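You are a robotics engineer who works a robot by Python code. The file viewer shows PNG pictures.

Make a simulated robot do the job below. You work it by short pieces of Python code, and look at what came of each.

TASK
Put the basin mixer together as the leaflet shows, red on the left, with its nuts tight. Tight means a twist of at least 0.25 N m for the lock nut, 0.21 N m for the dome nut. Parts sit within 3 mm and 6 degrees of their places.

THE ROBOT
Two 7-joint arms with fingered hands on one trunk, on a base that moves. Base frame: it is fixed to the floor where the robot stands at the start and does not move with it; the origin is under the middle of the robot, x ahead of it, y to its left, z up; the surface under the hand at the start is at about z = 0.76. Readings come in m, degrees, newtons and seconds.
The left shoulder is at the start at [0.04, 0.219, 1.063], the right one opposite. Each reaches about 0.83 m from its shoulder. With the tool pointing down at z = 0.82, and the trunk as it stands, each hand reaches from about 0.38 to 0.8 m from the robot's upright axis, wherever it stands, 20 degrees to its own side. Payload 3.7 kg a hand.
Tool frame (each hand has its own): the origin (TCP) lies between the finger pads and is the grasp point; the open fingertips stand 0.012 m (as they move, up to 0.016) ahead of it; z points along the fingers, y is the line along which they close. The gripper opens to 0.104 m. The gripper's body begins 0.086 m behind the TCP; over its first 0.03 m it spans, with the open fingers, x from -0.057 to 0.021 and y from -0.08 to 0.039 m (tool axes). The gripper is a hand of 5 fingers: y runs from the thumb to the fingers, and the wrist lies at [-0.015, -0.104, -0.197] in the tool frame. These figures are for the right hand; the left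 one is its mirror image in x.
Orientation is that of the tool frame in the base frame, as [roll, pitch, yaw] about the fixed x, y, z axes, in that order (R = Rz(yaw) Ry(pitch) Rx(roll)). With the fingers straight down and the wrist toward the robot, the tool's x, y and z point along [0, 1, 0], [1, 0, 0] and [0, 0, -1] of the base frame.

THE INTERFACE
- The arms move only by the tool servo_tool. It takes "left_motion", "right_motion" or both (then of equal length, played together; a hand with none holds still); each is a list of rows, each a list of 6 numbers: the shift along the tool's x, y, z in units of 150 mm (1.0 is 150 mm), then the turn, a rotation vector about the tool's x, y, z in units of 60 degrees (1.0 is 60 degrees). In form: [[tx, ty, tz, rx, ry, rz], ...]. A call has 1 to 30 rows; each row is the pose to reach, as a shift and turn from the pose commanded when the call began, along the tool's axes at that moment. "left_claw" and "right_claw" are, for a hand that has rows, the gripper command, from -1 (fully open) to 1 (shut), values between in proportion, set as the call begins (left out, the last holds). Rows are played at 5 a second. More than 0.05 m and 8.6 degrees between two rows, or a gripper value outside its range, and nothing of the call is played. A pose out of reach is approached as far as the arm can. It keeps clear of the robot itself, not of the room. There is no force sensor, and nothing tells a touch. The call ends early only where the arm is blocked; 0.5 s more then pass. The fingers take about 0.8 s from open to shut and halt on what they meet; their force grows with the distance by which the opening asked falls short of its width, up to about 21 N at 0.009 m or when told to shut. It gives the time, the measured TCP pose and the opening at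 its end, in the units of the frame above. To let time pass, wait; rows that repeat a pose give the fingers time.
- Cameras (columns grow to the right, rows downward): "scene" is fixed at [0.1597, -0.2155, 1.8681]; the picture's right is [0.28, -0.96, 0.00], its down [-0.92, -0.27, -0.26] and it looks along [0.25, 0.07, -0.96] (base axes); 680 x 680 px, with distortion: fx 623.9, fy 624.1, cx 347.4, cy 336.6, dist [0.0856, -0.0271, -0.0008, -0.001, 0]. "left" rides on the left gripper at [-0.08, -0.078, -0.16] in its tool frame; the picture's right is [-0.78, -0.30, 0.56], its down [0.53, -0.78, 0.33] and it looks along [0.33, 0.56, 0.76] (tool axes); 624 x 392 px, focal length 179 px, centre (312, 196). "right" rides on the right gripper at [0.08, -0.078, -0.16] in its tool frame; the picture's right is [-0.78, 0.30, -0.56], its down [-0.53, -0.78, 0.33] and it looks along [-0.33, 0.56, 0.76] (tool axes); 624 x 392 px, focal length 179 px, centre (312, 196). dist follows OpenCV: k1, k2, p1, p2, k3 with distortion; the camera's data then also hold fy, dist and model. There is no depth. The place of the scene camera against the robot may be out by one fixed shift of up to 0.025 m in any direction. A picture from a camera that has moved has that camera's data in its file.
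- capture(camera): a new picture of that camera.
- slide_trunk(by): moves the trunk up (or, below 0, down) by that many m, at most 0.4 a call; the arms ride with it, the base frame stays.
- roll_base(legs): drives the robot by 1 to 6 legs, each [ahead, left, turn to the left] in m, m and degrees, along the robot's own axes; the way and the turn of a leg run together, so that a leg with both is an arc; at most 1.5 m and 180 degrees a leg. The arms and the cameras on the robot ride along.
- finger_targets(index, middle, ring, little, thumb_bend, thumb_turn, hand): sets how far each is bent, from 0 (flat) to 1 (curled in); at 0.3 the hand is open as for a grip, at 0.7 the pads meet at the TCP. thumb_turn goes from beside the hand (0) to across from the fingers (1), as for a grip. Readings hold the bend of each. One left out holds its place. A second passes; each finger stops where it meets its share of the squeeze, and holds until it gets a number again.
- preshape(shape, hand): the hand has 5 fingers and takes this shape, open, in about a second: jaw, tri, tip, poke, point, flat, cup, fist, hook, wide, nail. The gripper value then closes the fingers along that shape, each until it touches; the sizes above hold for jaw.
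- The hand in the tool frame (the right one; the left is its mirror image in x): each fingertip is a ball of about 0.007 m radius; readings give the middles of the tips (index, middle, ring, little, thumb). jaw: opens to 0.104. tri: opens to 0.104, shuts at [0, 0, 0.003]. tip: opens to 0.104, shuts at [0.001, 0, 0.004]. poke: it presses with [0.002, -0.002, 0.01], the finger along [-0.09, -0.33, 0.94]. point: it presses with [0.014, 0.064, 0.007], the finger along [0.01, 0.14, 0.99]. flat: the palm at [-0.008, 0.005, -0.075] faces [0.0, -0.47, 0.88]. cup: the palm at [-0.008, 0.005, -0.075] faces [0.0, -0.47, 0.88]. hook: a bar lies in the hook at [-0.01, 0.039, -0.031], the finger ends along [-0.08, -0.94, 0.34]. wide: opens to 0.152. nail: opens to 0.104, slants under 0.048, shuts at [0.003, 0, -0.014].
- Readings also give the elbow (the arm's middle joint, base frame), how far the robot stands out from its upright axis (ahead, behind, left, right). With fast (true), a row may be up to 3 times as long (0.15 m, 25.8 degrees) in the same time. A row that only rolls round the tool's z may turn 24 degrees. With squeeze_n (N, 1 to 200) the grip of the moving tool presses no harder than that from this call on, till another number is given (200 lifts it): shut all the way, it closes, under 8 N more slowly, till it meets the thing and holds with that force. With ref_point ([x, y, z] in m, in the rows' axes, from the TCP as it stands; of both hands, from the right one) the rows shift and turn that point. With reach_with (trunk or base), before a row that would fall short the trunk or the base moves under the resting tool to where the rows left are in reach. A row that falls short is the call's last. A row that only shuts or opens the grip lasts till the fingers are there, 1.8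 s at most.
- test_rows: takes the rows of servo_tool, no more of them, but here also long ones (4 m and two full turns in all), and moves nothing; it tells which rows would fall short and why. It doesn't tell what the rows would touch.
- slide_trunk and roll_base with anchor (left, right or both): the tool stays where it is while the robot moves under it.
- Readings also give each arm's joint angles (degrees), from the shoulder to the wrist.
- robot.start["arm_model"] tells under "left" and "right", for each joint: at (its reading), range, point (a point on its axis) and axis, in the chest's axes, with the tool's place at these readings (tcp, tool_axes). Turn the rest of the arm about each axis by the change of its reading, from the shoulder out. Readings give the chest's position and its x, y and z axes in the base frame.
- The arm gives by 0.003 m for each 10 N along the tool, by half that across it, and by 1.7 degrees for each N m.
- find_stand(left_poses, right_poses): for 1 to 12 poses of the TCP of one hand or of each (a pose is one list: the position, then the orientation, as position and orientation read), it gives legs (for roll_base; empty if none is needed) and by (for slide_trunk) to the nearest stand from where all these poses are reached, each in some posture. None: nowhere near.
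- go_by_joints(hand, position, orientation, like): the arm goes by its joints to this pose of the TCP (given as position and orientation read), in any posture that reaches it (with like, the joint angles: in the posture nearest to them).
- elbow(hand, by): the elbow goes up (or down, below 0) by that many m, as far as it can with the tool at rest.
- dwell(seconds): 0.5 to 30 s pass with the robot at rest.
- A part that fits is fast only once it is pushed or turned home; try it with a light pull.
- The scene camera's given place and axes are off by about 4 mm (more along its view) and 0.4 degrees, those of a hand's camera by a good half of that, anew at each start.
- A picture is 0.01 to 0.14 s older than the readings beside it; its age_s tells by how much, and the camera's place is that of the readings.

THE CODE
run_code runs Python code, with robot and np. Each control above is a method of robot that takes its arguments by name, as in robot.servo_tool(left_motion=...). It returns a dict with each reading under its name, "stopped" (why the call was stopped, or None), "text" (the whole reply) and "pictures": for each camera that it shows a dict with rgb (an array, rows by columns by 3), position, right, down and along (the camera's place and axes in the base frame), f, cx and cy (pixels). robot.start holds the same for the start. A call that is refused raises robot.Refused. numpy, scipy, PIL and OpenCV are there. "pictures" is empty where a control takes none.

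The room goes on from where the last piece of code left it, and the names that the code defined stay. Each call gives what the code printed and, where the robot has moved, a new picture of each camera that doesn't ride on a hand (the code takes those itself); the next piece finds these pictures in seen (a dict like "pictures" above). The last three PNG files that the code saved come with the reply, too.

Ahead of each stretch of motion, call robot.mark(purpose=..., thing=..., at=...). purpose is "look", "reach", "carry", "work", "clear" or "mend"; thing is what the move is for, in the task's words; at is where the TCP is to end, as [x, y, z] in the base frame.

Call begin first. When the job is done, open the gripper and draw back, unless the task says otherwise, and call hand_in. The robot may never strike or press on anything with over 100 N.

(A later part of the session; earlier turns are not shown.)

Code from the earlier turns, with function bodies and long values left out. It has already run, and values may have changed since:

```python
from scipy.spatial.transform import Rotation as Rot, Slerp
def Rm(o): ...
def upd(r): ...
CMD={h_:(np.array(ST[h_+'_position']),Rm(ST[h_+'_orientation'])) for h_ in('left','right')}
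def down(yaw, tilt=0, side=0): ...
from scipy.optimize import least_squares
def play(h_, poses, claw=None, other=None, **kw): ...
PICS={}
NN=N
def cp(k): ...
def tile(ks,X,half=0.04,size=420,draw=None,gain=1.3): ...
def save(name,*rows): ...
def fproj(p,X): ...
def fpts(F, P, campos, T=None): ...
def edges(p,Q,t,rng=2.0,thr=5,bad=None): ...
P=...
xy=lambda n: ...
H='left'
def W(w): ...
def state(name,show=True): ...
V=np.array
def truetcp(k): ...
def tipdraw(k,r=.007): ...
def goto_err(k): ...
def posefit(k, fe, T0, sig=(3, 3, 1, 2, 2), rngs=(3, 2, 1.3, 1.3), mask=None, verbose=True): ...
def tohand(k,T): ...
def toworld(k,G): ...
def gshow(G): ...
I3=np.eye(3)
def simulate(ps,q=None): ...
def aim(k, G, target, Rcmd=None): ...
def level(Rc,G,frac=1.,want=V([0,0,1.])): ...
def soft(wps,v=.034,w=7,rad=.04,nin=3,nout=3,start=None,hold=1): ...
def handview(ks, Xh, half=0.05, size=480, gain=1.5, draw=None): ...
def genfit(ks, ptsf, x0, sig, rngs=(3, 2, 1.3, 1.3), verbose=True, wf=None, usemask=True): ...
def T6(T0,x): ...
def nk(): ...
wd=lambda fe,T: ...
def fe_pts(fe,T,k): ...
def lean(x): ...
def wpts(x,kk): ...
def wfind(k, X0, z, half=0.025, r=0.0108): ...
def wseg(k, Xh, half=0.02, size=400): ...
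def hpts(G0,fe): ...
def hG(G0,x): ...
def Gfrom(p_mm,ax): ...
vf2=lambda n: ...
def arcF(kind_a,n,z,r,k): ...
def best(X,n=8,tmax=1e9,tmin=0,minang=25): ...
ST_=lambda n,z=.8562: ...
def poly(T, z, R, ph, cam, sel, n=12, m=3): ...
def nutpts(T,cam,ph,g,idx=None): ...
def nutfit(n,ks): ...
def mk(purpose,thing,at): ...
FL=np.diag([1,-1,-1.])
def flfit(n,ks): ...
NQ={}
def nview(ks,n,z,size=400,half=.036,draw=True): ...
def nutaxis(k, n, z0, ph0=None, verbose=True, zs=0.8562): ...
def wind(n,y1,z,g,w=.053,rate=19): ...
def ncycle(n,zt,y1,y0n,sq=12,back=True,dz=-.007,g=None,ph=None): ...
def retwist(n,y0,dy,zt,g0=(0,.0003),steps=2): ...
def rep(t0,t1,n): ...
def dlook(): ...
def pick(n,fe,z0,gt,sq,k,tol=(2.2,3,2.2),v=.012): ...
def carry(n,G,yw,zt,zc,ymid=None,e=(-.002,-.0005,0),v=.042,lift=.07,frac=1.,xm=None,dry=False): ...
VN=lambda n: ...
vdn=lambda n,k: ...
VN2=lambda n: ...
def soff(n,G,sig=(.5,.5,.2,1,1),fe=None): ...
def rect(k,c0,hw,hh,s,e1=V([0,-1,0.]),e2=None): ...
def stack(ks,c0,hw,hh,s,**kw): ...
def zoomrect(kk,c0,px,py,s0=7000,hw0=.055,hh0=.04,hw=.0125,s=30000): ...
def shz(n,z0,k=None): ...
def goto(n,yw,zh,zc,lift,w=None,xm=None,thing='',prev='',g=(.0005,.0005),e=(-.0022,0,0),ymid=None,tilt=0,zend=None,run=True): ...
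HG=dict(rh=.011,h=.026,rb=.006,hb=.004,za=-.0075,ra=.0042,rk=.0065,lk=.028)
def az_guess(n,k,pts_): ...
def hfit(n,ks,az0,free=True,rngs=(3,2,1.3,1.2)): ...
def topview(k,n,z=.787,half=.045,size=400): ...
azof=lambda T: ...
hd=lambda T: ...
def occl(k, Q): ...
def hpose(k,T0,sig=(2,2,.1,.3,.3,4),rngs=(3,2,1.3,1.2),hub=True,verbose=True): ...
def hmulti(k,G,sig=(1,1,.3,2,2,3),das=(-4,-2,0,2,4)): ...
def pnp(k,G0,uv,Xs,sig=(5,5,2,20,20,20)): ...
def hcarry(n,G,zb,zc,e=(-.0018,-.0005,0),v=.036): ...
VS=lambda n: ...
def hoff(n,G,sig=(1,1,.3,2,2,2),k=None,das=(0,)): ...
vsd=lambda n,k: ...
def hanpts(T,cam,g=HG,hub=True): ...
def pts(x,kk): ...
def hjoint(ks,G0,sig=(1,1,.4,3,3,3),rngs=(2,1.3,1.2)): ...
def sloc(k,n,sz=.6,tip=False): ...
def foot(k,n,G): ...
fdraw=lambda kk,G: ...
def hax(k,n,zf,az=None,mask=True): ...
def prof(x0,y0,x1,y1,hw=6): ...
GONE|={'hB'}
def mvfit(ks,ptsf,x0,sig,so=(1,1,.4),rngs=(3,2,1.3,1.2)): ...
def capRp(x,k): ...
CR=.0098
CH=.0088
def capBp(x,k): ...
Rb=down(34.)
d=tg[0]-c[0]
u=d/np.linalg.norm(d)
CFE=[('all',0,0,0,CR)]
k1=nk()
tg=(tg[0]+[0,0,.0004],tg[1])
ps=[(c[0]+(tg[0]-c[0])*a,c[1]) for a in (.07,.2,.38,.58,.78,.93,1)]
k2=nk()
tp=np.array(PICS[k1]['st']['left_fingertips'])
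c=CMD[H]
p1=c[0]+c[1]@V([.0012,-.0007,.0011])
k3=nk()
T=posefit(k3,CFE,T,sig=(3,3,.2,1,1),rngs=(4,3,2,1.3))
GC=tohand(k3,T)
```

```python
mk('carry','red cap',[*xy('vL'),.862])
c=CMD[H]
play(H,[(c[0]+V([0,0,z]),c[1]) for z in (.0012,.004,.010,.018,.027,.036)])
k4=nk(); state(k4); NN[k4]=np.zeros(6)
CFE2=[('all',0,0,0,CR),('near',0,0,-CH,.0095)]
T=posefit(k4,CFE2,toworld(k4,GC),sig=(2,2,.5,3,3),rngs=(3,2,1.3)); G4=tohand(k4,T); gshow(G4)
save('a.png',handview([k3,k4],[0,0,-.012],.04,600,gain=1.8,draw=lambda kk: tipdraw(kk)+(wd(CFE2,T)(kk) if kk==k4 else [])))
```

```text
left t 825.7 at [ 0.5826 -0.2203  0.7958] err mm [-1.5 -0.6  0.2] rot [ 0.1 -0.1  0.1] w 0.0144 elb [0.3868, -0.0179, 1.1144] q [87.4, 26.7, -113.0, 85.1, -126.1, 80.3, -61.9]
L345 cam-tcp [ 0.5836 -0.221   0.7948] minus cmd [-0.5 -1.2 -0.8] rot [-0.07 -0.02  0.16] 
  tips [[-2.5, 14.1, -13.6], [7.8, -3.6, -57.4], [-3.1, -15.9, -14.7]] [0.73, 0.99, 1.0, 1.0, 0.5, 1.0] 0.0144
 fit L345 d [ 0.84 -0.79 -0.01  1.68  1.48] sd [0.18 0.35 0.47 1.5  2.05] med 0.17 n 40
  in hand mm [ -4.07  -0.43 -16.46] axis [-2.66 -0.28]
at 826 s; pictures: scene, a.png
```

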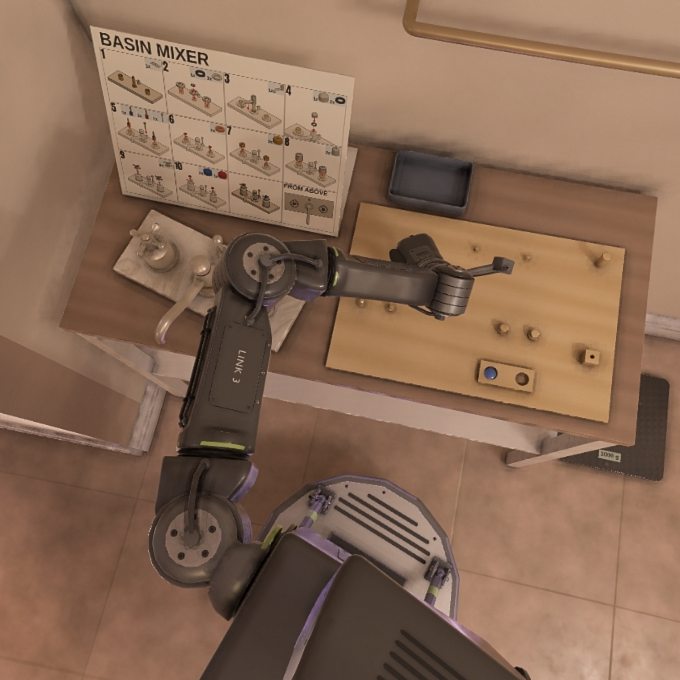

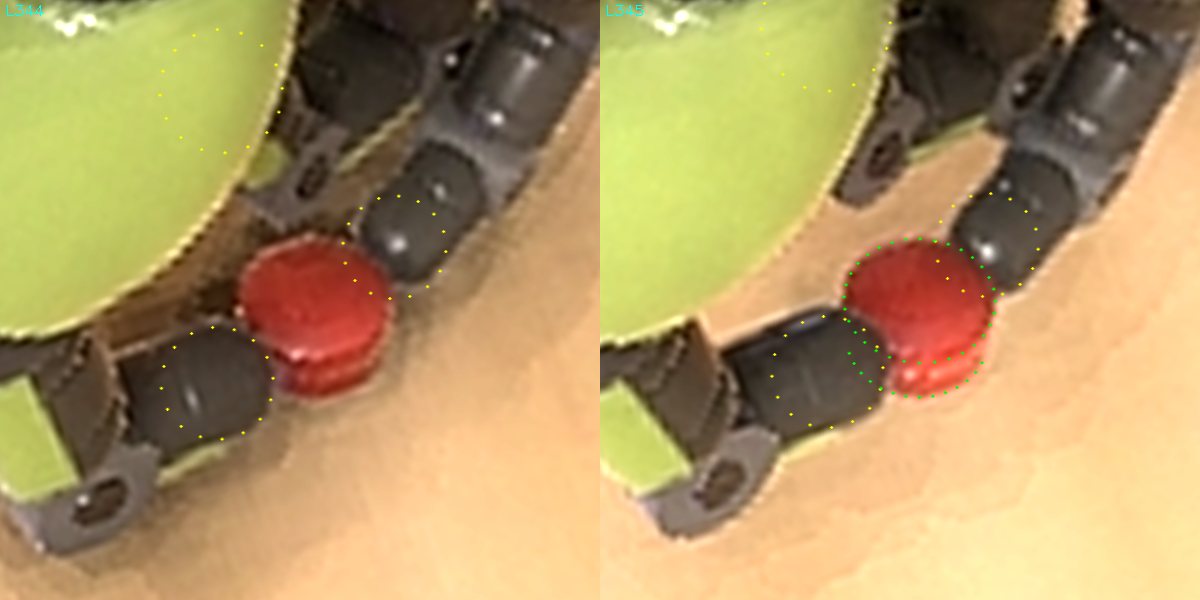

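```python
def occn(k,Q):
    pp,R_=truetcp(k); c=cp(k)['position']; tp=np.array(PICS[k]['st']['left_fingertips']); hid=np.zeros(len(Q),bool)
    for i,dv,r in ((0,[0,.02,-.012],.0068),(4,[0,-.02,-.008],.0085)):
        for f in np.linspace(0,1,6):
            X=pp+R_@(tp[i]+f*V(dv)); d=Q-c; L=np.linalg.norm(d,axis=1); u=d/L[:,None]; s=(X-c)@u.T; dist=np.linalg.norm(c+u*s[:,None]-X,axis=1)
            hid|=(dist<r)&(s<L+.001)
    return hid
def cappts(T,k):
    cam=cp(k)['position']; o=[fpts(F,P,cam,T) for F in [('all',0,0,0,CR),('near',0,0,-CH,.0096),('cyl',0,0,-CH+.001,.0097,-.002)]]
    return np.vstack([a for a,_ in o]),np.vstack([b for _,b in o])
def cjoint(ks,G0,sig=(1.5,1.5,.4,4,4),rngs=(2.5,1.5,1.2)):
    GG=lambda x:(G0[0]+x[:3]/1000,Rot.from_rotvec(np.radians([x[3],x[4],0])).as_matrix()@G0[1])
    keep={kk:~occn(kk,cappts(toworld(kk,G0),kk)[0]) for kk in ks}
    def pts(x,kk): Q,t=cappts(toworld(kk,GG(x)),kk); return Q[keep[kk]],t[keep[kk]]
    x=genfit(ks,pts,np.zeros(5),sig,rngs,verbose=False); G=GG(x)
    for kk in ks: NQ[kk]=pts(x,kk)[0]
    gshow(G); return G
G3=cjoint([k3],GC,sig=(1.5,1.5,.3,.3,.3)); G4=cjoint([k4],G3); G4=cjoint([k4],(V([*G4[0][:2],G3[0][2]]),G4[1]))
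save('a.png',handview([k3,k4],[-.003,0,-.012],.022,650,gain=1.6,draw=lambda kk:[(NQ[kk],(0,255,0))]))
def ccarry(n,G,zb,zc,yw=34.,e=(-.001,-.0003,0),v=.044,frac=0.):
    Rt=level(down(yw),G,frac); tg=(V([*xy(n),zb+CH])-Rt@G[0]-V(e),Rt); c=CMD[H]; sl=Slerp([0,1],Rot.from_matrix([c[1],Rt]))
    d=tg[0]-c[0]; d[2]=0; u=d/np.linalg.norm(d); L=np.linalg.norm(d)
    ps=soft([(V([*(c[0]+u*min(.2,L*.5))[:2],zc]),sl(.5).as_matrix()),(V([*(tg[0]-u*.02)[:2],zc]),Rt),tg],v=v,w=7,rad=.03,nin=2,nout=4); simulate(ps); print(np.array([p for p,_ in ps]).round(3).tolist()); return ps
ps=ccarry('vL',G4,.885,.902)
```

```text
in hand mm [ -3.1   -0.96 -16.57] axis [-0.44 -0.57]
  in hand mm [ -4.11  -0.7  -16.47] axis [-5.12 -0.44]
  in hand mm [ -4.14  -0.74 -16.48] axis [-6.32  0.25]
sim: rows 16 margin 29.7 elbow ymax 0.25 end q [ 107.  103. -114.  102. -126.   60. -122.] [0.1019 0.2503 1.1113]
[[0.582, -0.208, 0.802], [0.576, -0.182, 0.816], [0.568, -0.144, 0.837], [0.561, -0.11, 0.855], [0.552, -0.072, 0.876], [0.544, -0.034, 0.895], [0.536, 0.004, 0.902], [0.527, 0.047, 0.902], [0.518, 0.09, 0.902], [0.509, 0.133, 0.902], [0.499, 0.176, 0.902], [0.493, 0.206, 0.902], [0.488, 0.23, 0.897], [0.485, 0.242, 0.884], [0.484, 0.248, 0.877], [0.484, 0.248, 0.877]]
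at 826 s; pictures: a.png
```

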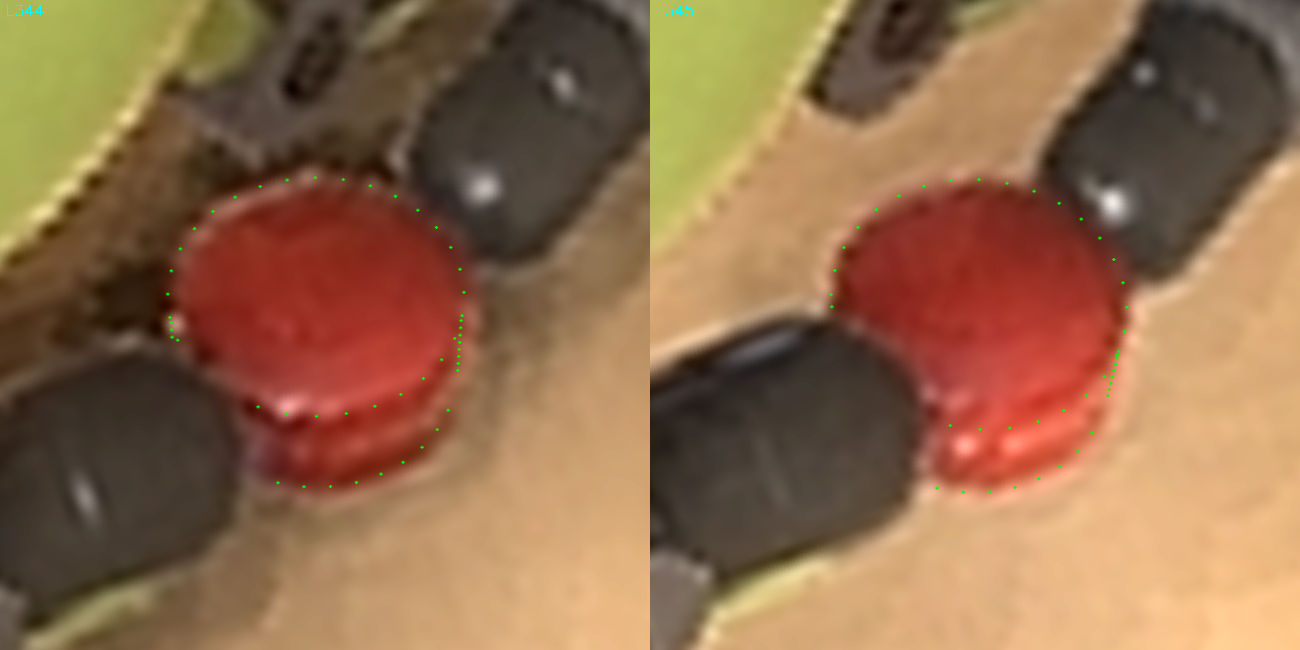

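```python
ps=ccarry('vL',G4,.885,.902,frac=.7)
play(H,ps)
k5=nk(); state(k5); sloc(k5,'vL',.5); G5=cjoint([k5],G4); G45=cjoint([k4,k5],G4)
CB=V([0,0,-CH])
def cfoot(k,n,G):
    T=toworld(k,G); o=T[0]+T[1]@CB-[*xy(n),0]; print('  cap foot',(o*1000).round(2),'tilt',np.degrees(T[1][:2,2]).round(1),'err',(goto_err(k)[0]*1000).round(1)); return o
cfoot(k5,'vL',G45)
TLh=(V([*xy('vL'),.842+HG['h']]),Rm([0,0,-10.]))
save('a.png',np.hstack([tile([k5],V([*xy('vL'),.865]),half=.055,size=700,draw=[NQ[k5],(hanpts(TLh,cp(k5)['position'])[0],(255,255,0))]),handview([k5],[-.003,0,-.012],.022,700,gain=1.6,draw=lambda kk:[(NQ[kk],(0,255,0))])]))
```

```text
sim: rows 16 margin 28.8 elbow ymax 0.251 end q [ 106.  105. -114.  101. -124.   56. -123.] [0.0921 0.2508 1.1094]
[[0.582, -0.208, 0.802], [0.576, -0.182, 0.816], [0.568, -0.144, 0.837], [0.561, -0.11, 0.855], [0.553, -0.072, 0.876], [0.545, -0.034, 0.895], [0.536, 0.004, 0.902], [0.527, 0.046, 0.902], [0.518, 0.089, 0.902], [0.509, 0.132, 0.902], [0.5, 0.175, 0.902], [0.494, 0.205, 0.902], [0.488, 0.229, 0.897], [0.486, 0.241, 0.884], [0.485, 0.246, 0.877], [0.485, 0.246, 0.877]]
left t 830.1 at [0.4826 0.2449 0.8783] err mm [-2.2 -1.6  1.2] rot [-0.1 -0.2  0.4] w 0.0135 elb [0.0898, 0.2511, 1.1093] q [104.6, 105.9, -111.3, 102.7, -123.6, 56.9, -122.4]
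L346 cam-tcp [0.4836 0.244  0.8775] minus cmd [-1.1 -2.4  0.4] rot [ 0.1  -0.17  0.19] 
  tips [[-2.9, 12.5, -14.0], [7.8, -3.6, -57.4], [-2.4, -16.5, -13.4]] [0.74, 1.0, 1.0, 1.0, 0.5, 1.0] 0.0135
   L346 shift [ 0.17  1.2  -0.21] tip [0. 0.]
  in hand mm [ -4.68  -2.02 -16.36] axis [-4.38 -1.04]
  in hand mm [ -4.17  -1.15 -16.36] axis [-5.85 -0.08]
  cap foot [ -0.39  -0.99 885.11] tilt [ 0.4 -1.4] err [-1.  -1.2  0.2]
at 830 s; pictures: scene, a.png
```

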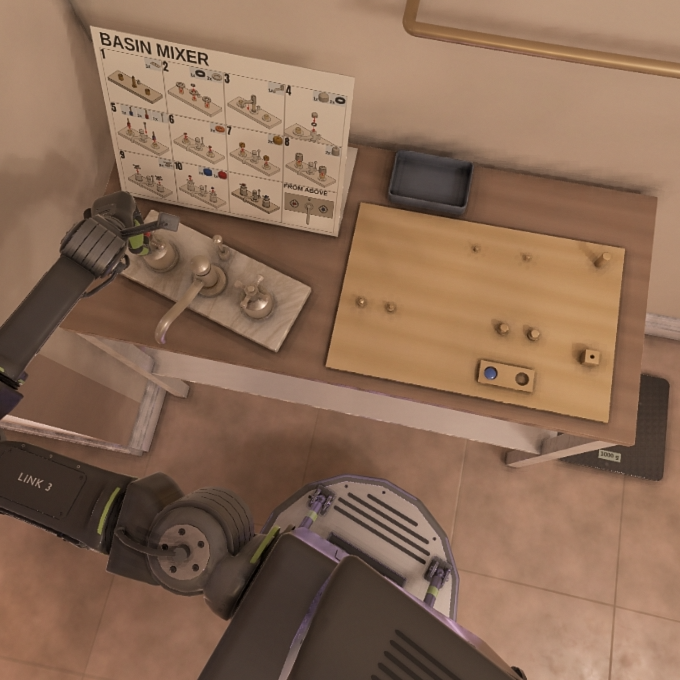

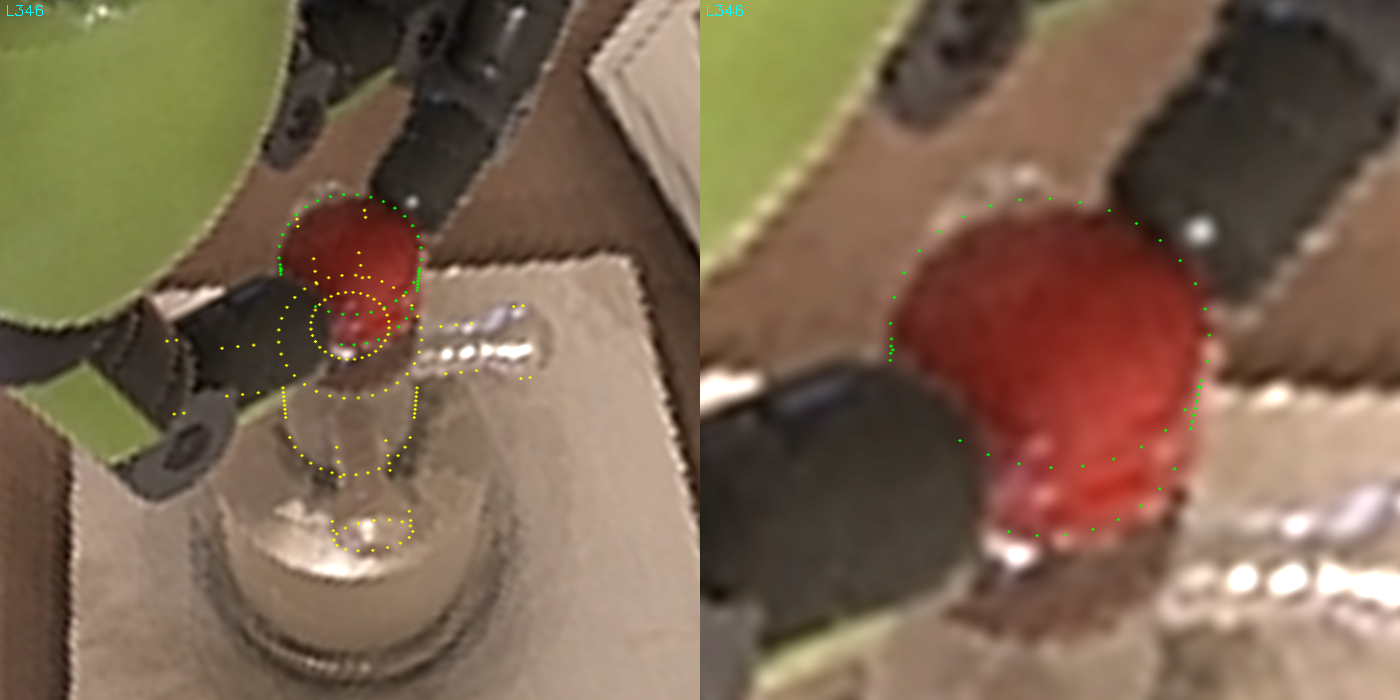

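```python
def colpic(k,ch='r'):
    p=dict(cp(k)); im=p['rgb'].astype(float)
    if ch=='r': s=(im[...,0]-1.25*im[...,1])/(im.sum(2)/3+25)
    else: s=(im[...,2]-im[...,0])/(im.sum(2)/3+25)+.25
    p['rgb']=np.repeat(np.clip(s*220,0,160)[...,None],3,2); return p
def silpts(T,k):
    cam=cp(k)['position']; o=[fpts(F,P,cam,T) for F in [('far',0,0,0,CR),('near',0,0,-CH,.0096),('cyl',0,0,-CH+.001,.0097,-.0005)]]
    return np.vstack([a for a,_ in o]),np.vstack([b for _,b in o])
def csil(k,G0,ch='r',sig=(2,2,.4,3,3),rngs=(3,2,1.5,1.2)):
    p=colpic(k,ch); GG=lambda x:(G0[0]+x[:3]/1000,Rot.from_rotvec(np.radians([x[3],x[4],0])).as_matrix()@G0[1]); x=np.zeros(5)
    for rng in rngs:
        Q,t=silpts(toworld(k,GG(x)),k); keep=~occn(k,Q); e,n,w=edges(p,Q[keep],t[keep],rng)
        f=lambda x:np.r_[((fproj(p,silpts(toworld(k,GG(x)),k)[0][keep])-e)*n).sum(1)*w/.4,x/V(sig)]
        x=least_squares(f,x,loss='soft_l1').x
    G=GG(x); gshow(G); NQ[k]=silpts(toworld(k,G),k)[0][keep]; print('   bottom',((G[0]+G[1]@CB)*1000).round(2)); return G
G3s=csil(k3,G3,sig=(2,2,.3,.3,.3)); G4s=csil(k4,G4); G5s=csil(k5,G5)
cfoot(k5,'vL',G5s)
save('a.png',handview([k3,k4,k5],[-.003,0,-.012],.022,500,gain=1.6,draw=lambda kk:[(NQ[kk],(0,255,0))]),handview([k3,k4,k5],[-.003,0,-.012],.022,500,gain=1.6))
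```

```text
in hand mm [ -3.49  -0.68 -15.75] axis [-0.43 -0.5 ]
   bottom [-3.43 -0.6  -6.95]
  in hand mm [ -3.86  -0.63 -16.35] axis [-2.9  -0.61]
   bottom [-3.41 -0.54 -7.56]
  in hand mm [ -4.28  -1.56 -16.37] axis [-2.88 -2.33]
   bottom [-3.84 -1.2  -7.59]
  cap foot [ -0.11  -1.5  885.13] tilt [-3.1 -0.2] err [-1.  -1.2  0.2]
at 830 s; pictures: a.png
```

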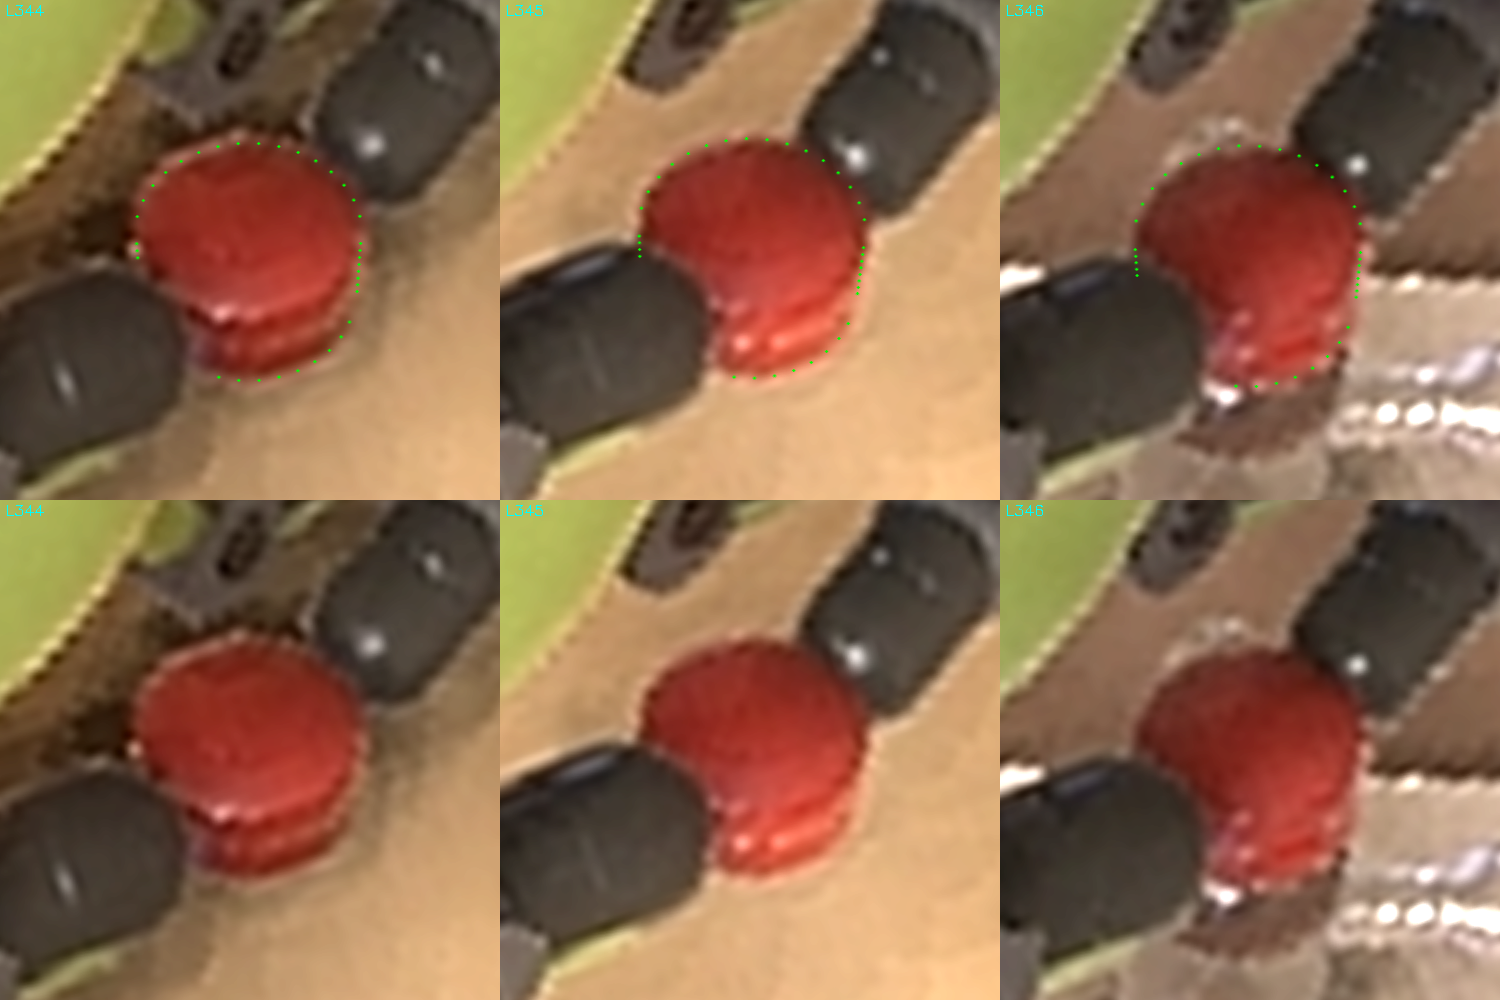

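```python
o=(cfoot(k5,'vL',G5s)*2+cfoot(k5,'vL',G45))/3
c=CMD[H]; d=V([-o[0],-o[1],.8762-o[2]]); print(d)
play(H,[(c[0]+d*V([.7,.7,.4]),c[1]),(c[0]+d*V([1,1,.85]),c[1]),(c[0]+d,c[1])])
k6=nk(); state(k6); sloc(k6,'vL',.5); G6s=csil(k6,G5s); cfoot(k6,'vL',G6s)
save('a.png',np.hstack([tile([k6],V([*xy('vL'),.865]),half=.05,size=700,draw=[NQ[k6],(hanpts(TLh,cp(k6)['position'])[0],(255,255,0))]),tile([k6],V([*xy('vL'),.865]),half=.05,size=700)]))
```

```text
cap foot [ -0.11  -1.5  885.13] tilt [-3.1 -0.2] err [-1.  -1.2  0.2]
  cap foot [ -0.39  -0.99 885.11] tilt [ 0.4 -1.4] err [-1.  -1.2  0.2]
[ 0.0002  0.0013 -0.0089]
left t 830.8 at [0.4818 0.2476 0.8693] err mm [-3.2 -0.2  1.2] rot [-0.1 -0.1  0.4] w 0.0135 elb [0.0883, 0.2535, 1.1072] q [103.9, 105.6, -112.4, 101.9, -124.1, 55.2, -121.7]
L347 cam-tcp [0.4826 0.2474 0.8687] minus cmd [-2.3 -0.4  0.5] rot [ 0.11 -0.05  0.34] 
  tips [[-2.9, 12.5, -14.0], [7.8, -3.6, -57.4], [-2.4, -16.5, -13.4]] [0.74, 1.0, 1.0, 1.0, 0.5, 1.0] 0.0135
   L347 shift [ 1.12  0.07 -0.21] tip [0. 0.]
  in hand mm [ -4.04  -1.5  -16.31] axis [-0.42 -6.12]
   bottom [-3.97 -0.56 -7.56]
  cap foot [  0.46   0.93 876.28] tilt [-7.5 -0.4] err [-1.2 -0.4  0.3]
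at 831 s; pictures: scene, a.png
```

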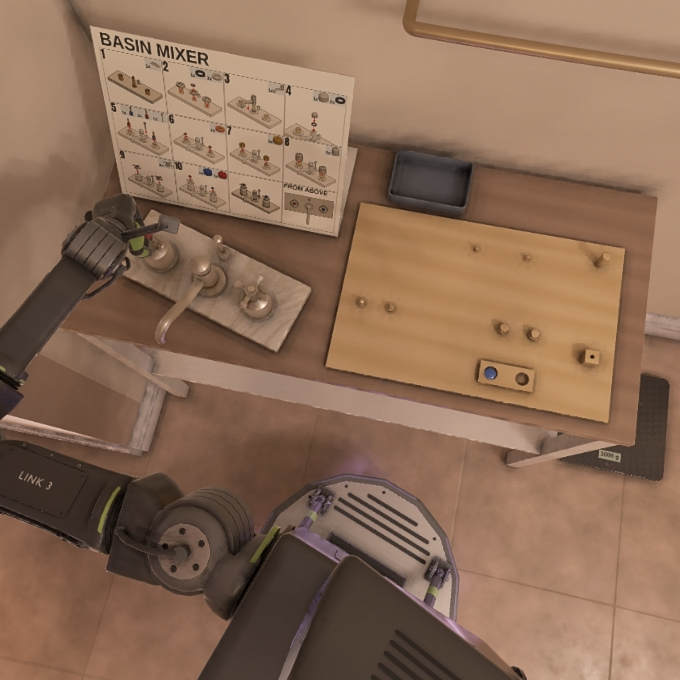

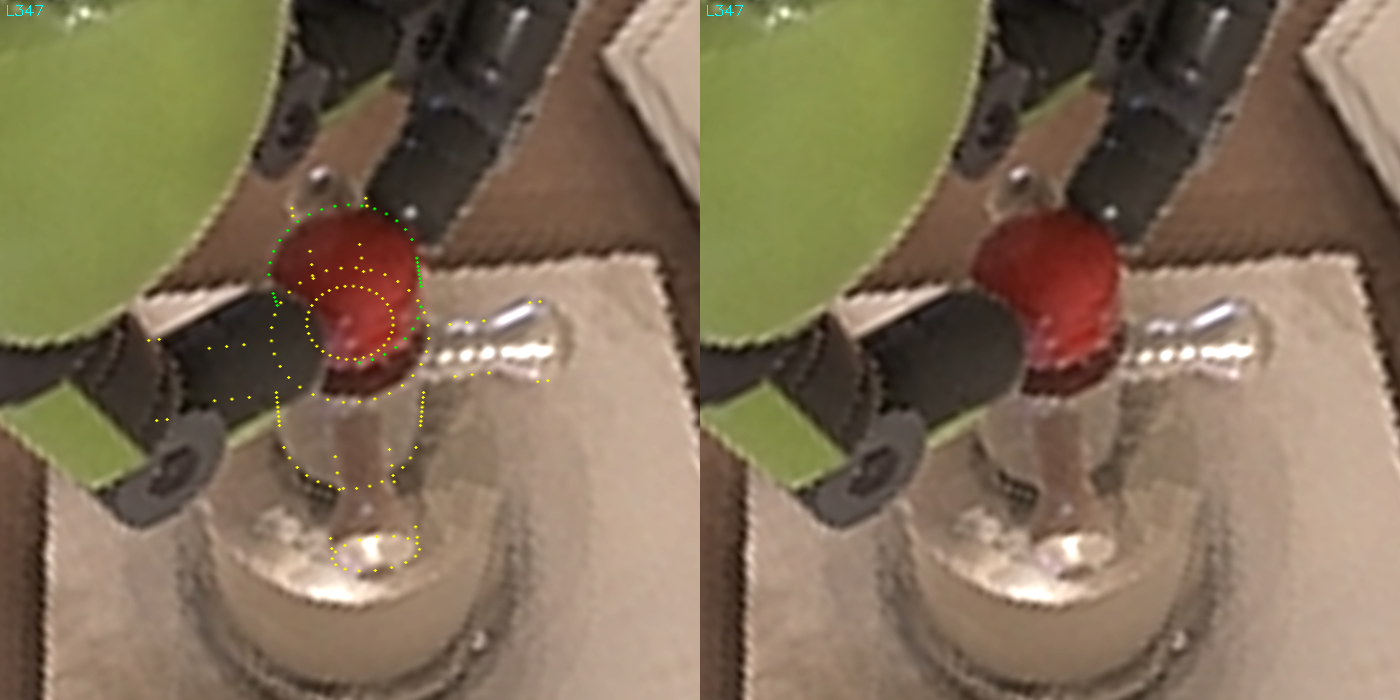

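```python
o=(cfoot(k6,'vL',G5s)*2+cfoot(k6,'vL',G45))/3
c=CMD[H]; d=V([-o[0]*.8,-o[1]*.8,0]); print(d)
play(H,[(c[0]+d+V([0,0,z]),c[1]) for z in (-.0012,-.003,-.0048,-.0062)])
k7=nk(); state(k7); sloc(k7,'vL',.5); cfoot(k7,'vL',G5s); G7c=cjoint([k7],G5s); cfoot(k7,'vL',G7c)
NQ[k7]=cappts(toworld(k7,G5s),k7)[0]
save('a.png',np.hstack([tile([k7],V([*xy('vL'),.865]),half=.045,size=700,draw=[NQ[k7],(hanpts(TLh,cp(k7)['position'])[0],(255,255,0))]),tile([k7],V([*xy('vL'),.865]),half=.045,size=700)]))
save('b.png',handview([k6,k7],[-.003,0,-.012],.025,600,gain=1.6))
```

```text
cap foot [ -0.15   0.68 876.3 ] tilt [-3.  -0.2] err [-1.2 -0.4  0.3]
  cap foot [ -0.42   1.19 876.27] tilt [ 0.5 -1.4] err [-1.2 -0.4  0.3]
[ 0.0002 -0.0007  0.    ]
left t 831.9 at [0.483  0.2477 0.8625] err mm [-2.2  0.6  0.6] rot [-0.1 -0.2  0.4] w 0.0141 elb [0.0951, 0.2517, 1.1087] q [103.4, 105.2, -113.3, 101.5, -124.6, 53.8, -120.8]
L348 cam-tcp [0.4837 0.2466 0.8628] minus cmd [-1.5 -0.5  0.8] rot [ 0.03 -0.17  0.34] 
  tips [[-2.9, 12.5, -14.0], [7.8, -3.6, -57.4], [-2.1, -17.3, -15.6]] [0.73, 1.0, 1.0, 1.0, 0.5, 1.0] 0.0141
   L348 shift [ 0.62  0.96 -0.29] tip [0. 0.]
  cap foot [  0.41   0.83 870.34] tilt [-3.1 -0.2] err [-0.8  0.4  0.5]
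  in hand mm [ -4.43  -1.68 -16.34] axis [-2.63  1.19]
  cap foot [ -0.02   0.31 870.31] tilt [-0.4  2. ] err [-0.8  0.4  0.5]
at 832 s; pictures: scene, a.png, b.png
```

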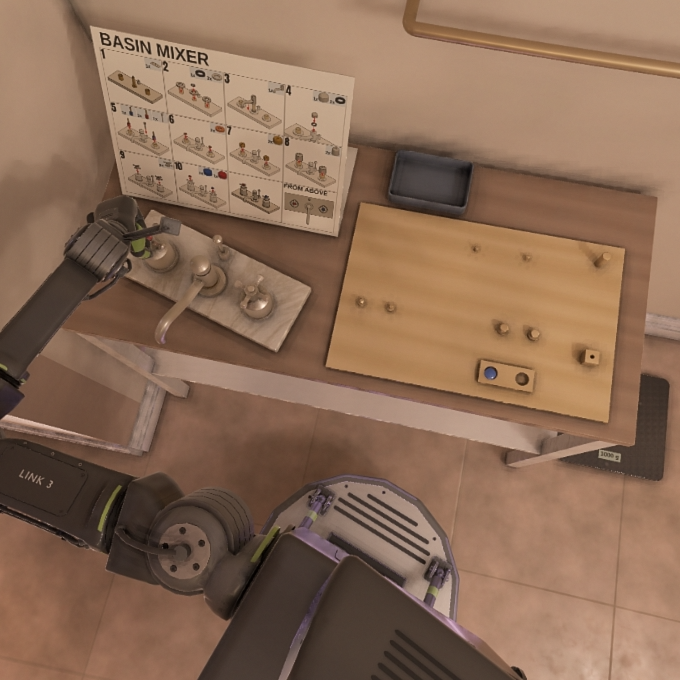

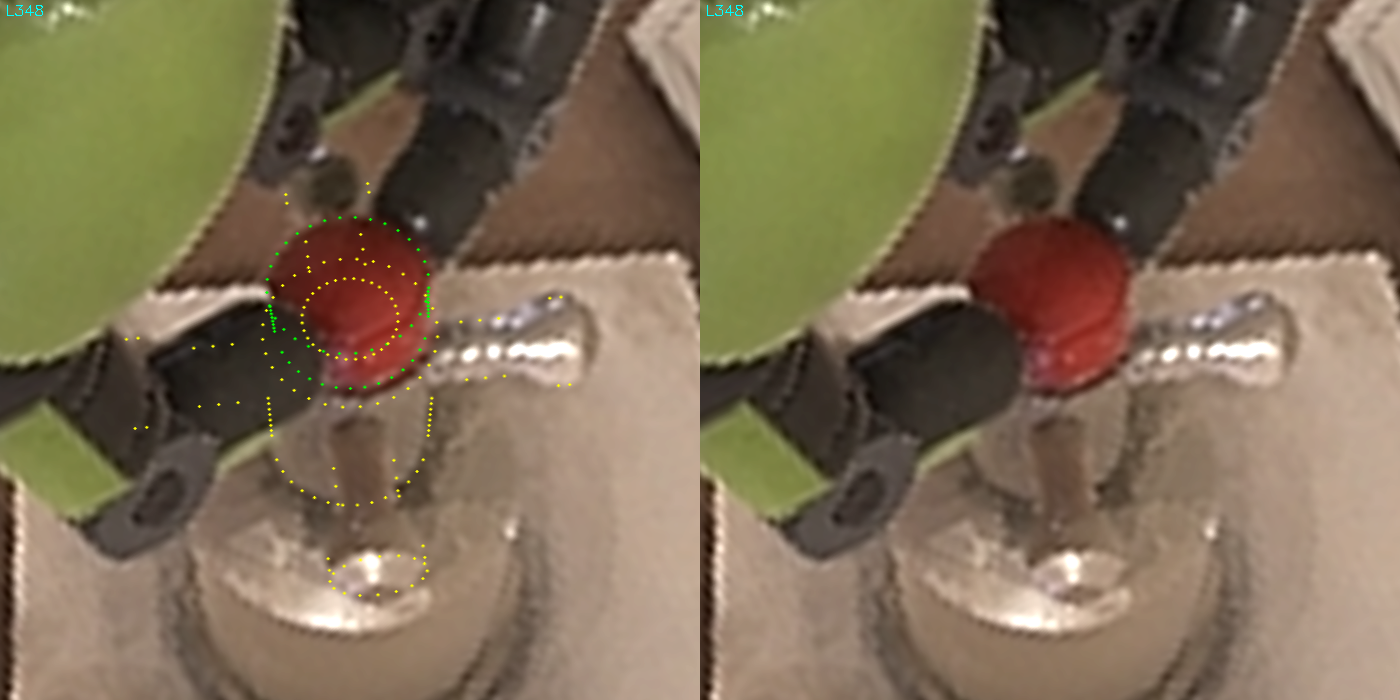

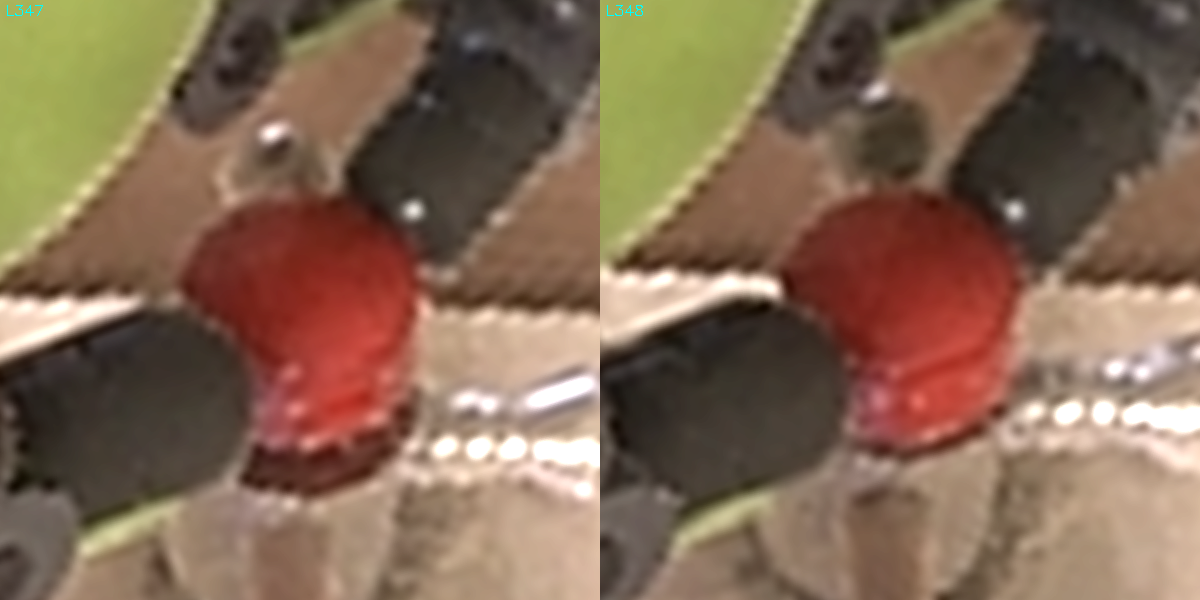

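```python
mk('work','red cap',[*xy('vL'),.872])
c=CMD[H]
play(H,[(c[0]+V([0,0,z]),c[1]) for z in (-.0005,0,.001,.006,.012,.015)],claw=W(.030),squeeze_n=200)
k8=nk(); state(k8); sloc(k8,'vL',.5)
def capon(k,n,zt=.8784,sig=(.4,.4,3,1.5,1.5)):
    T0=(V([*xy(n),zt]),I3); TT=lambda x:T6(T0,[*x,0])
    keep=~occn(k,cappts(T0,k)[0])
    def pts(x,kk): Q,t=cappts(TT(x),kk); return Q[keep],t[keep]
    x=genfit([k],pts,np.zeros(5),sig,(3,2,1.3,1.2),verbose=False); NQ[k]=pts(x,k)[0]; T=TT(x); print('  cap top',((T[0]-[*xy(n),0])*1000).round(2),'tilt',x[3:].round(1)); return T
TC=capon(k8,'vL'); gshow(tohand(k8,TC))
save('a.png',np.hstack([tile([k8],V([*xy('vL'),.865]),half=.045,size=700,draw=[NQ[k8],(hanpts(TLh,cp(k8)['position'])[0],(255,255,0))]),tile([k8],V([*xy('vL'),.865]),half=.045,size=700)]))
```

```text
left t 834.2 at [0.4837 0.2466 0.8773] err mm [-1.5 -0.5  0.4] rot [-0.1 -0.2  0.4] w 0.0304 elb [0.0868, 0.2496, 1.1063] q [103.5, 105.6, -110.5, 102.1, -123.2, 56.4, -122.6]
L349 cam-tcp [0.4851 0.2464 0.8762] minus cmd [-0.1 -0.8 -0.8] rot [-0.07 -0.13  0.21] 
  tips [[-2.4, 22.3, -14.1], [7.8, -3.9, -46.8], [-2.4, -23.1, -15.2]] [0.7, 0.93, 0.95, 0.96, 0.5, 1.0] 0.0304
   L349 shift [-0.38  1.41 -0.24] tip [0. 0.]
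  cap top [ -0.18  -0.07 877.86] tilt [-0.1 -0.4]
  in hand mm [-3.76 -2.66 -1.65] axis [-4.23 -0.03]
at 834 s; pictures: scene, a.png
```

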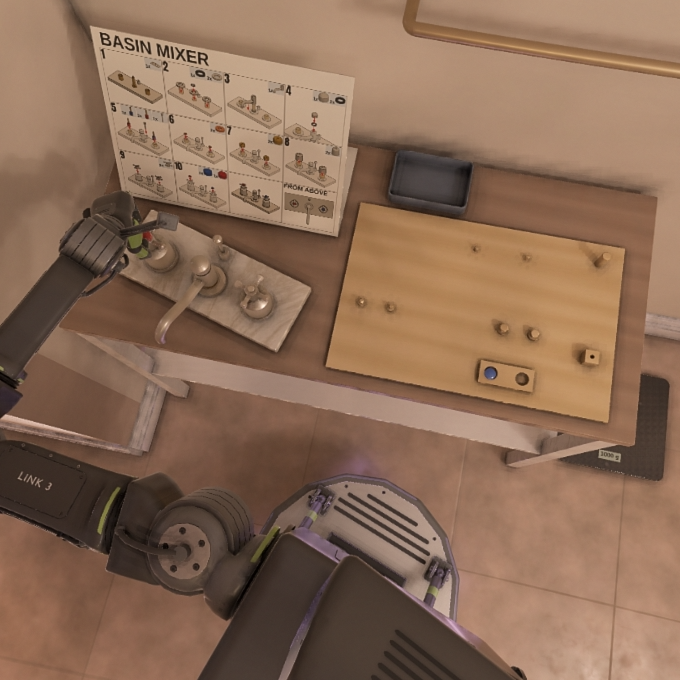

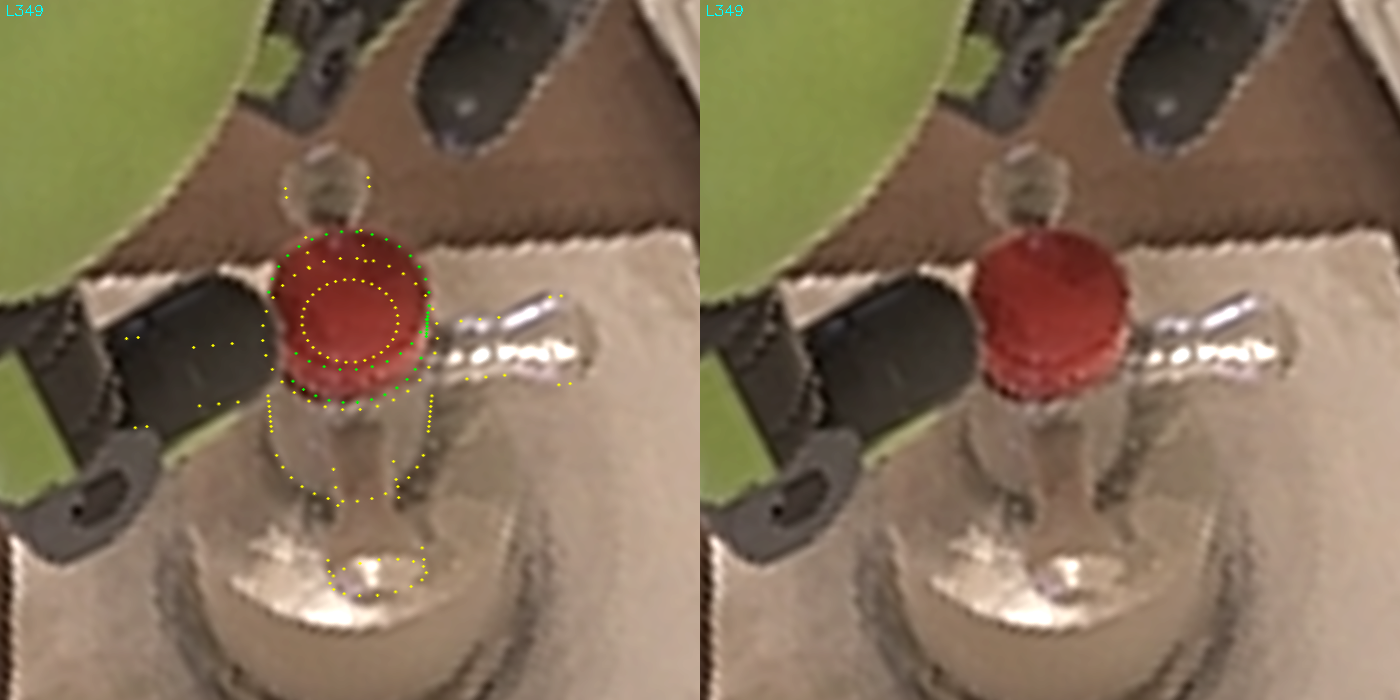

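```python
c=CMD[H]; d=c[1]@V([-.0007,0,0]); 
play(H,[(c[0]+d+V([0,0,z]),c[1]) for z in (0,0,-.001,-.004,-.007,-.0095,-.0105)],claw=W(.002),squeeze_n=200)
k9=nk(); state(k9); sloc(k9,'vL',.5); print(truetcp(k9)[0],goto_err(k9)[0])
save('a.png',np.hstack([tile([k8,k9],V([*xy('vL'),.865]),half=.045,size=600)]))
```

```text
left t 837.3 at [0.4845 0.2467 0.8727] err mm [-1.   0.2  6.2] rot [ 0.2 -0.4  0.3] w 0.0001 elb [0.0953, 0.2508, 1.1102] q [102.8, 105.3, -111.4, 101.8, -124.1, 54.8, -121.3]
L350 cam-tcp [0.4836 0.246  0.8719] minus cmd [-2.  -0.6  5.4] rot [ 0.12 -0.37  0.32] 
  tips [[-4.1, 3.3, -13.3], [8.5, -3.1, -57.8], [-2.3, -7.0, -15.0]] [0.77, 1.0, 1.0, 1.0, 0.51, 1.0] 0.0001
   L350 shift [ 1.4   0.71 -0.21] tip [0. 0.]
[0.485  0.2467 0.8717] [-0.0006  0.0001  0.0052]
at 837 s; pictures: scene, a.png
```

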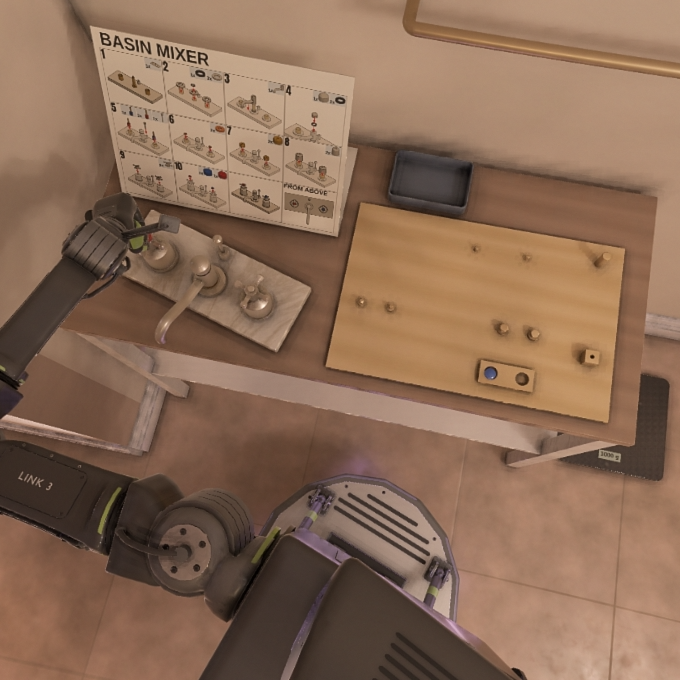

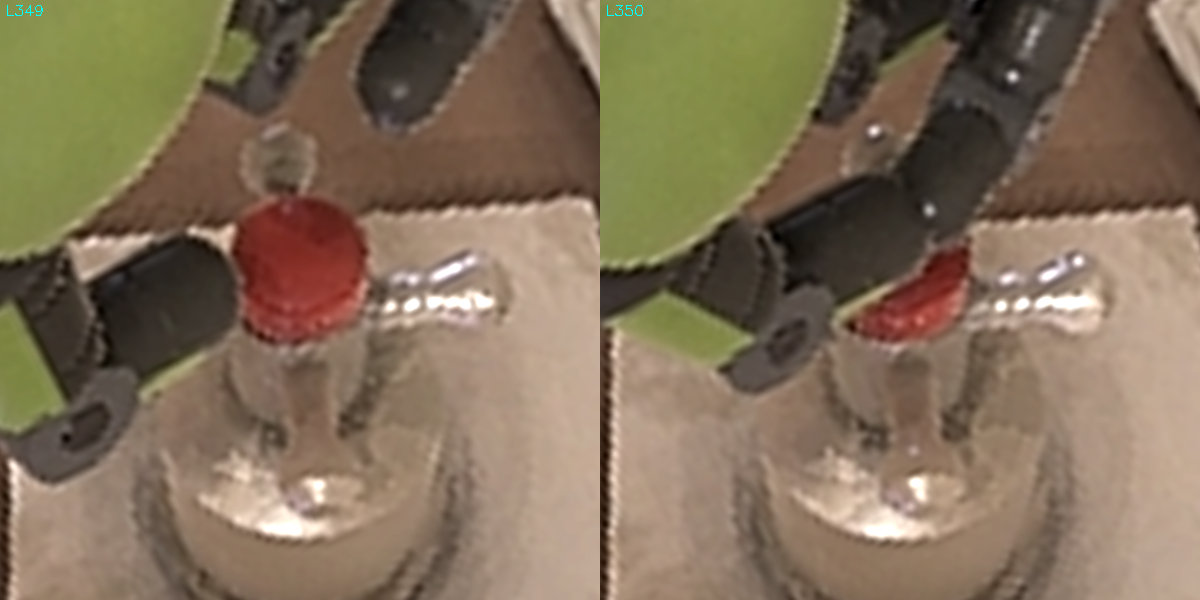

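```python
GONE.add('capR')
c=CMD[H]; Rb=down(50.); tg=(V([*xy('capB'),.780])-V([-.002,0,0])-Rb@V([-.0028,-.001,0]),Rb)
d=tg[0]-c[0]; d[2]=0; u=d/np.linalg.norm(d)
mk('clear','red cap',c[0]+[0,0,.035])
ps=soft([(c[0]+[0,0,.04],c[1]),(V([*(c[0]+u*.25+V([.03,0,0]))[:2],.906]),down(36)),(V([*(c[0]+u*.45+V([.03,0,0]))[:2],.86]),down(44)),(tg[0]-u*.025+[0,0,.025],Rb),tg],v=.047,w=8,rad=.025,nin=2,nout=3,hold=0)
simulate(ps); print(np.array([p for p,_ in ps]).round(3).tolist())
```

```text
sim: rows 18 margin 8.4 elbow ymax 0.253 end q [  78.   -3. -104.   74. -119.  104.  -36.] [ 0.3631 -0.1762  1.0616]
[[0.486, 0.247, 0.881], [0.486, 0.232, 0.906], [0.488, 0.19, 0.906], [0.491, 0.143, 0.906], [0.493, 0.101, 0.906], [0.495, 0.054, 0.906], [0.497, 0.011, 0.906], [0.496, -0.035, 0.899], [0.493, -0.076, 0.889], [0.49, -0.122, 0.879], [0.487, -0.163, 0.869], [0.482, -0.208, 0.858], [0.472, -0.251, 0.843], [0.462, -0.29, 0.83], [0.451, -0.333, 0.815], [0.444, -0.363, 0.802], [0.442, -0.38, 0.787], [0.442, -0.387, 0.78]]
at 837 s; pictures: none, as the robot has not moved
```

```python
mk('reach','blue cap',[*xy('capB'),.768])
play(H,ps,claw=W(.028),squeeze_n=200)
k1=nk(); state(k1); NN[k1]=np.zeros(6)
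PK=V([.4430,-.3907,.7766]); BZ=.7777
def bfit(k,x0=None,sig=(3,3,.2,3,3)):
    # x: common shift xy, z; extra shift of the cap xy
    cam=cp(k)['position']; C0=V([*xy('capB'),BZ]); x0=np.zeros(5) if x0 is None else x0
    def allp(x):
        C=C0+V([x[0]+x[3],x[1]+x[4],x[2]])/1000; K=PK+x[:3]/1000
        Q,t=fpts(('all',*C,CR),P,cam); Q2,t2=fpts(('all',*K,.01205),P,cam); return C,K,Q,t,Q2,t2
    for it in range(2):
        C,K,Q,t,Q2,t2=allp(x0); d=Q2-cam; X=cam+d*((C[2]-cam[2])/d[:,2])[:,None]
        keep=np.r_[np.ones(len(Q),bool),np.hypot(*(X-C)[:,:2].T)>CR+.0012]&~occn(k,np.vstack([Q,Q2]))
        def pts(x,kk): C,K,Q,t,Q2,t2=allp(x); return np.vstack([Q,Q2])[keep],np.vstack([t,t2])[keep]
        x0=genfit([k],pts,x0,(3,3,.15,.5,.5) if it==0 else (1,1,.15,.7,.7),(4,3,2,1.3) if it==0 else (1.5,1.2),verbose=False)
    NQ[k]=pts(x0,k)[0]; C,K=allp(x0)[:2]; pp,R_=truetcp(k); print('  x',x0.round(2),'cap in hand',(R_.T@(C-pp)*1000).round(1),'pocket in hand',(R_.T@(K-pp)*1000).round(1)); return C,K
C1,K1=bfit(k1)
save('a.png',np.hstack([tile([k1],C1,half=.04,size=700,draw=[NQ[k1]]),tile([k1],C1,half=.04,size=700)]))
```

```text
left t 842.0 at [ 0.4391 -0.3872  0.7799] err mm [-2.6 -0.3 -0.1] rot [-0.1 -0.1 -0. ] w 0.0271 elb [0.3661, -0.1751, 1.07] q [79.9, -3.3, -106.6, 75.8, -116.7, 103.0, -33.3]
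L351 cam-tcp [ 0.4408 -0.3867  0.7794] minus cmd [-0.9  0.2 -0.6] rot [-0.08  0.06 -0.02] 
  tips [[-2.1, 20.7, -12.8], [8.8, -2.5, -46.8], [-2.1, -22.5, -15.2]] [0.71, 0.93, 0.95, 0.96, 0.5, 1.0] 0.0271
  x [ 1.03  2.8   0.    2.41 -0.09] cap in hand [-2.9  2.4  1.7] pocket in hand [-3.2  1.2  2.8]
at 842 s; pictures: scene, a.png
```

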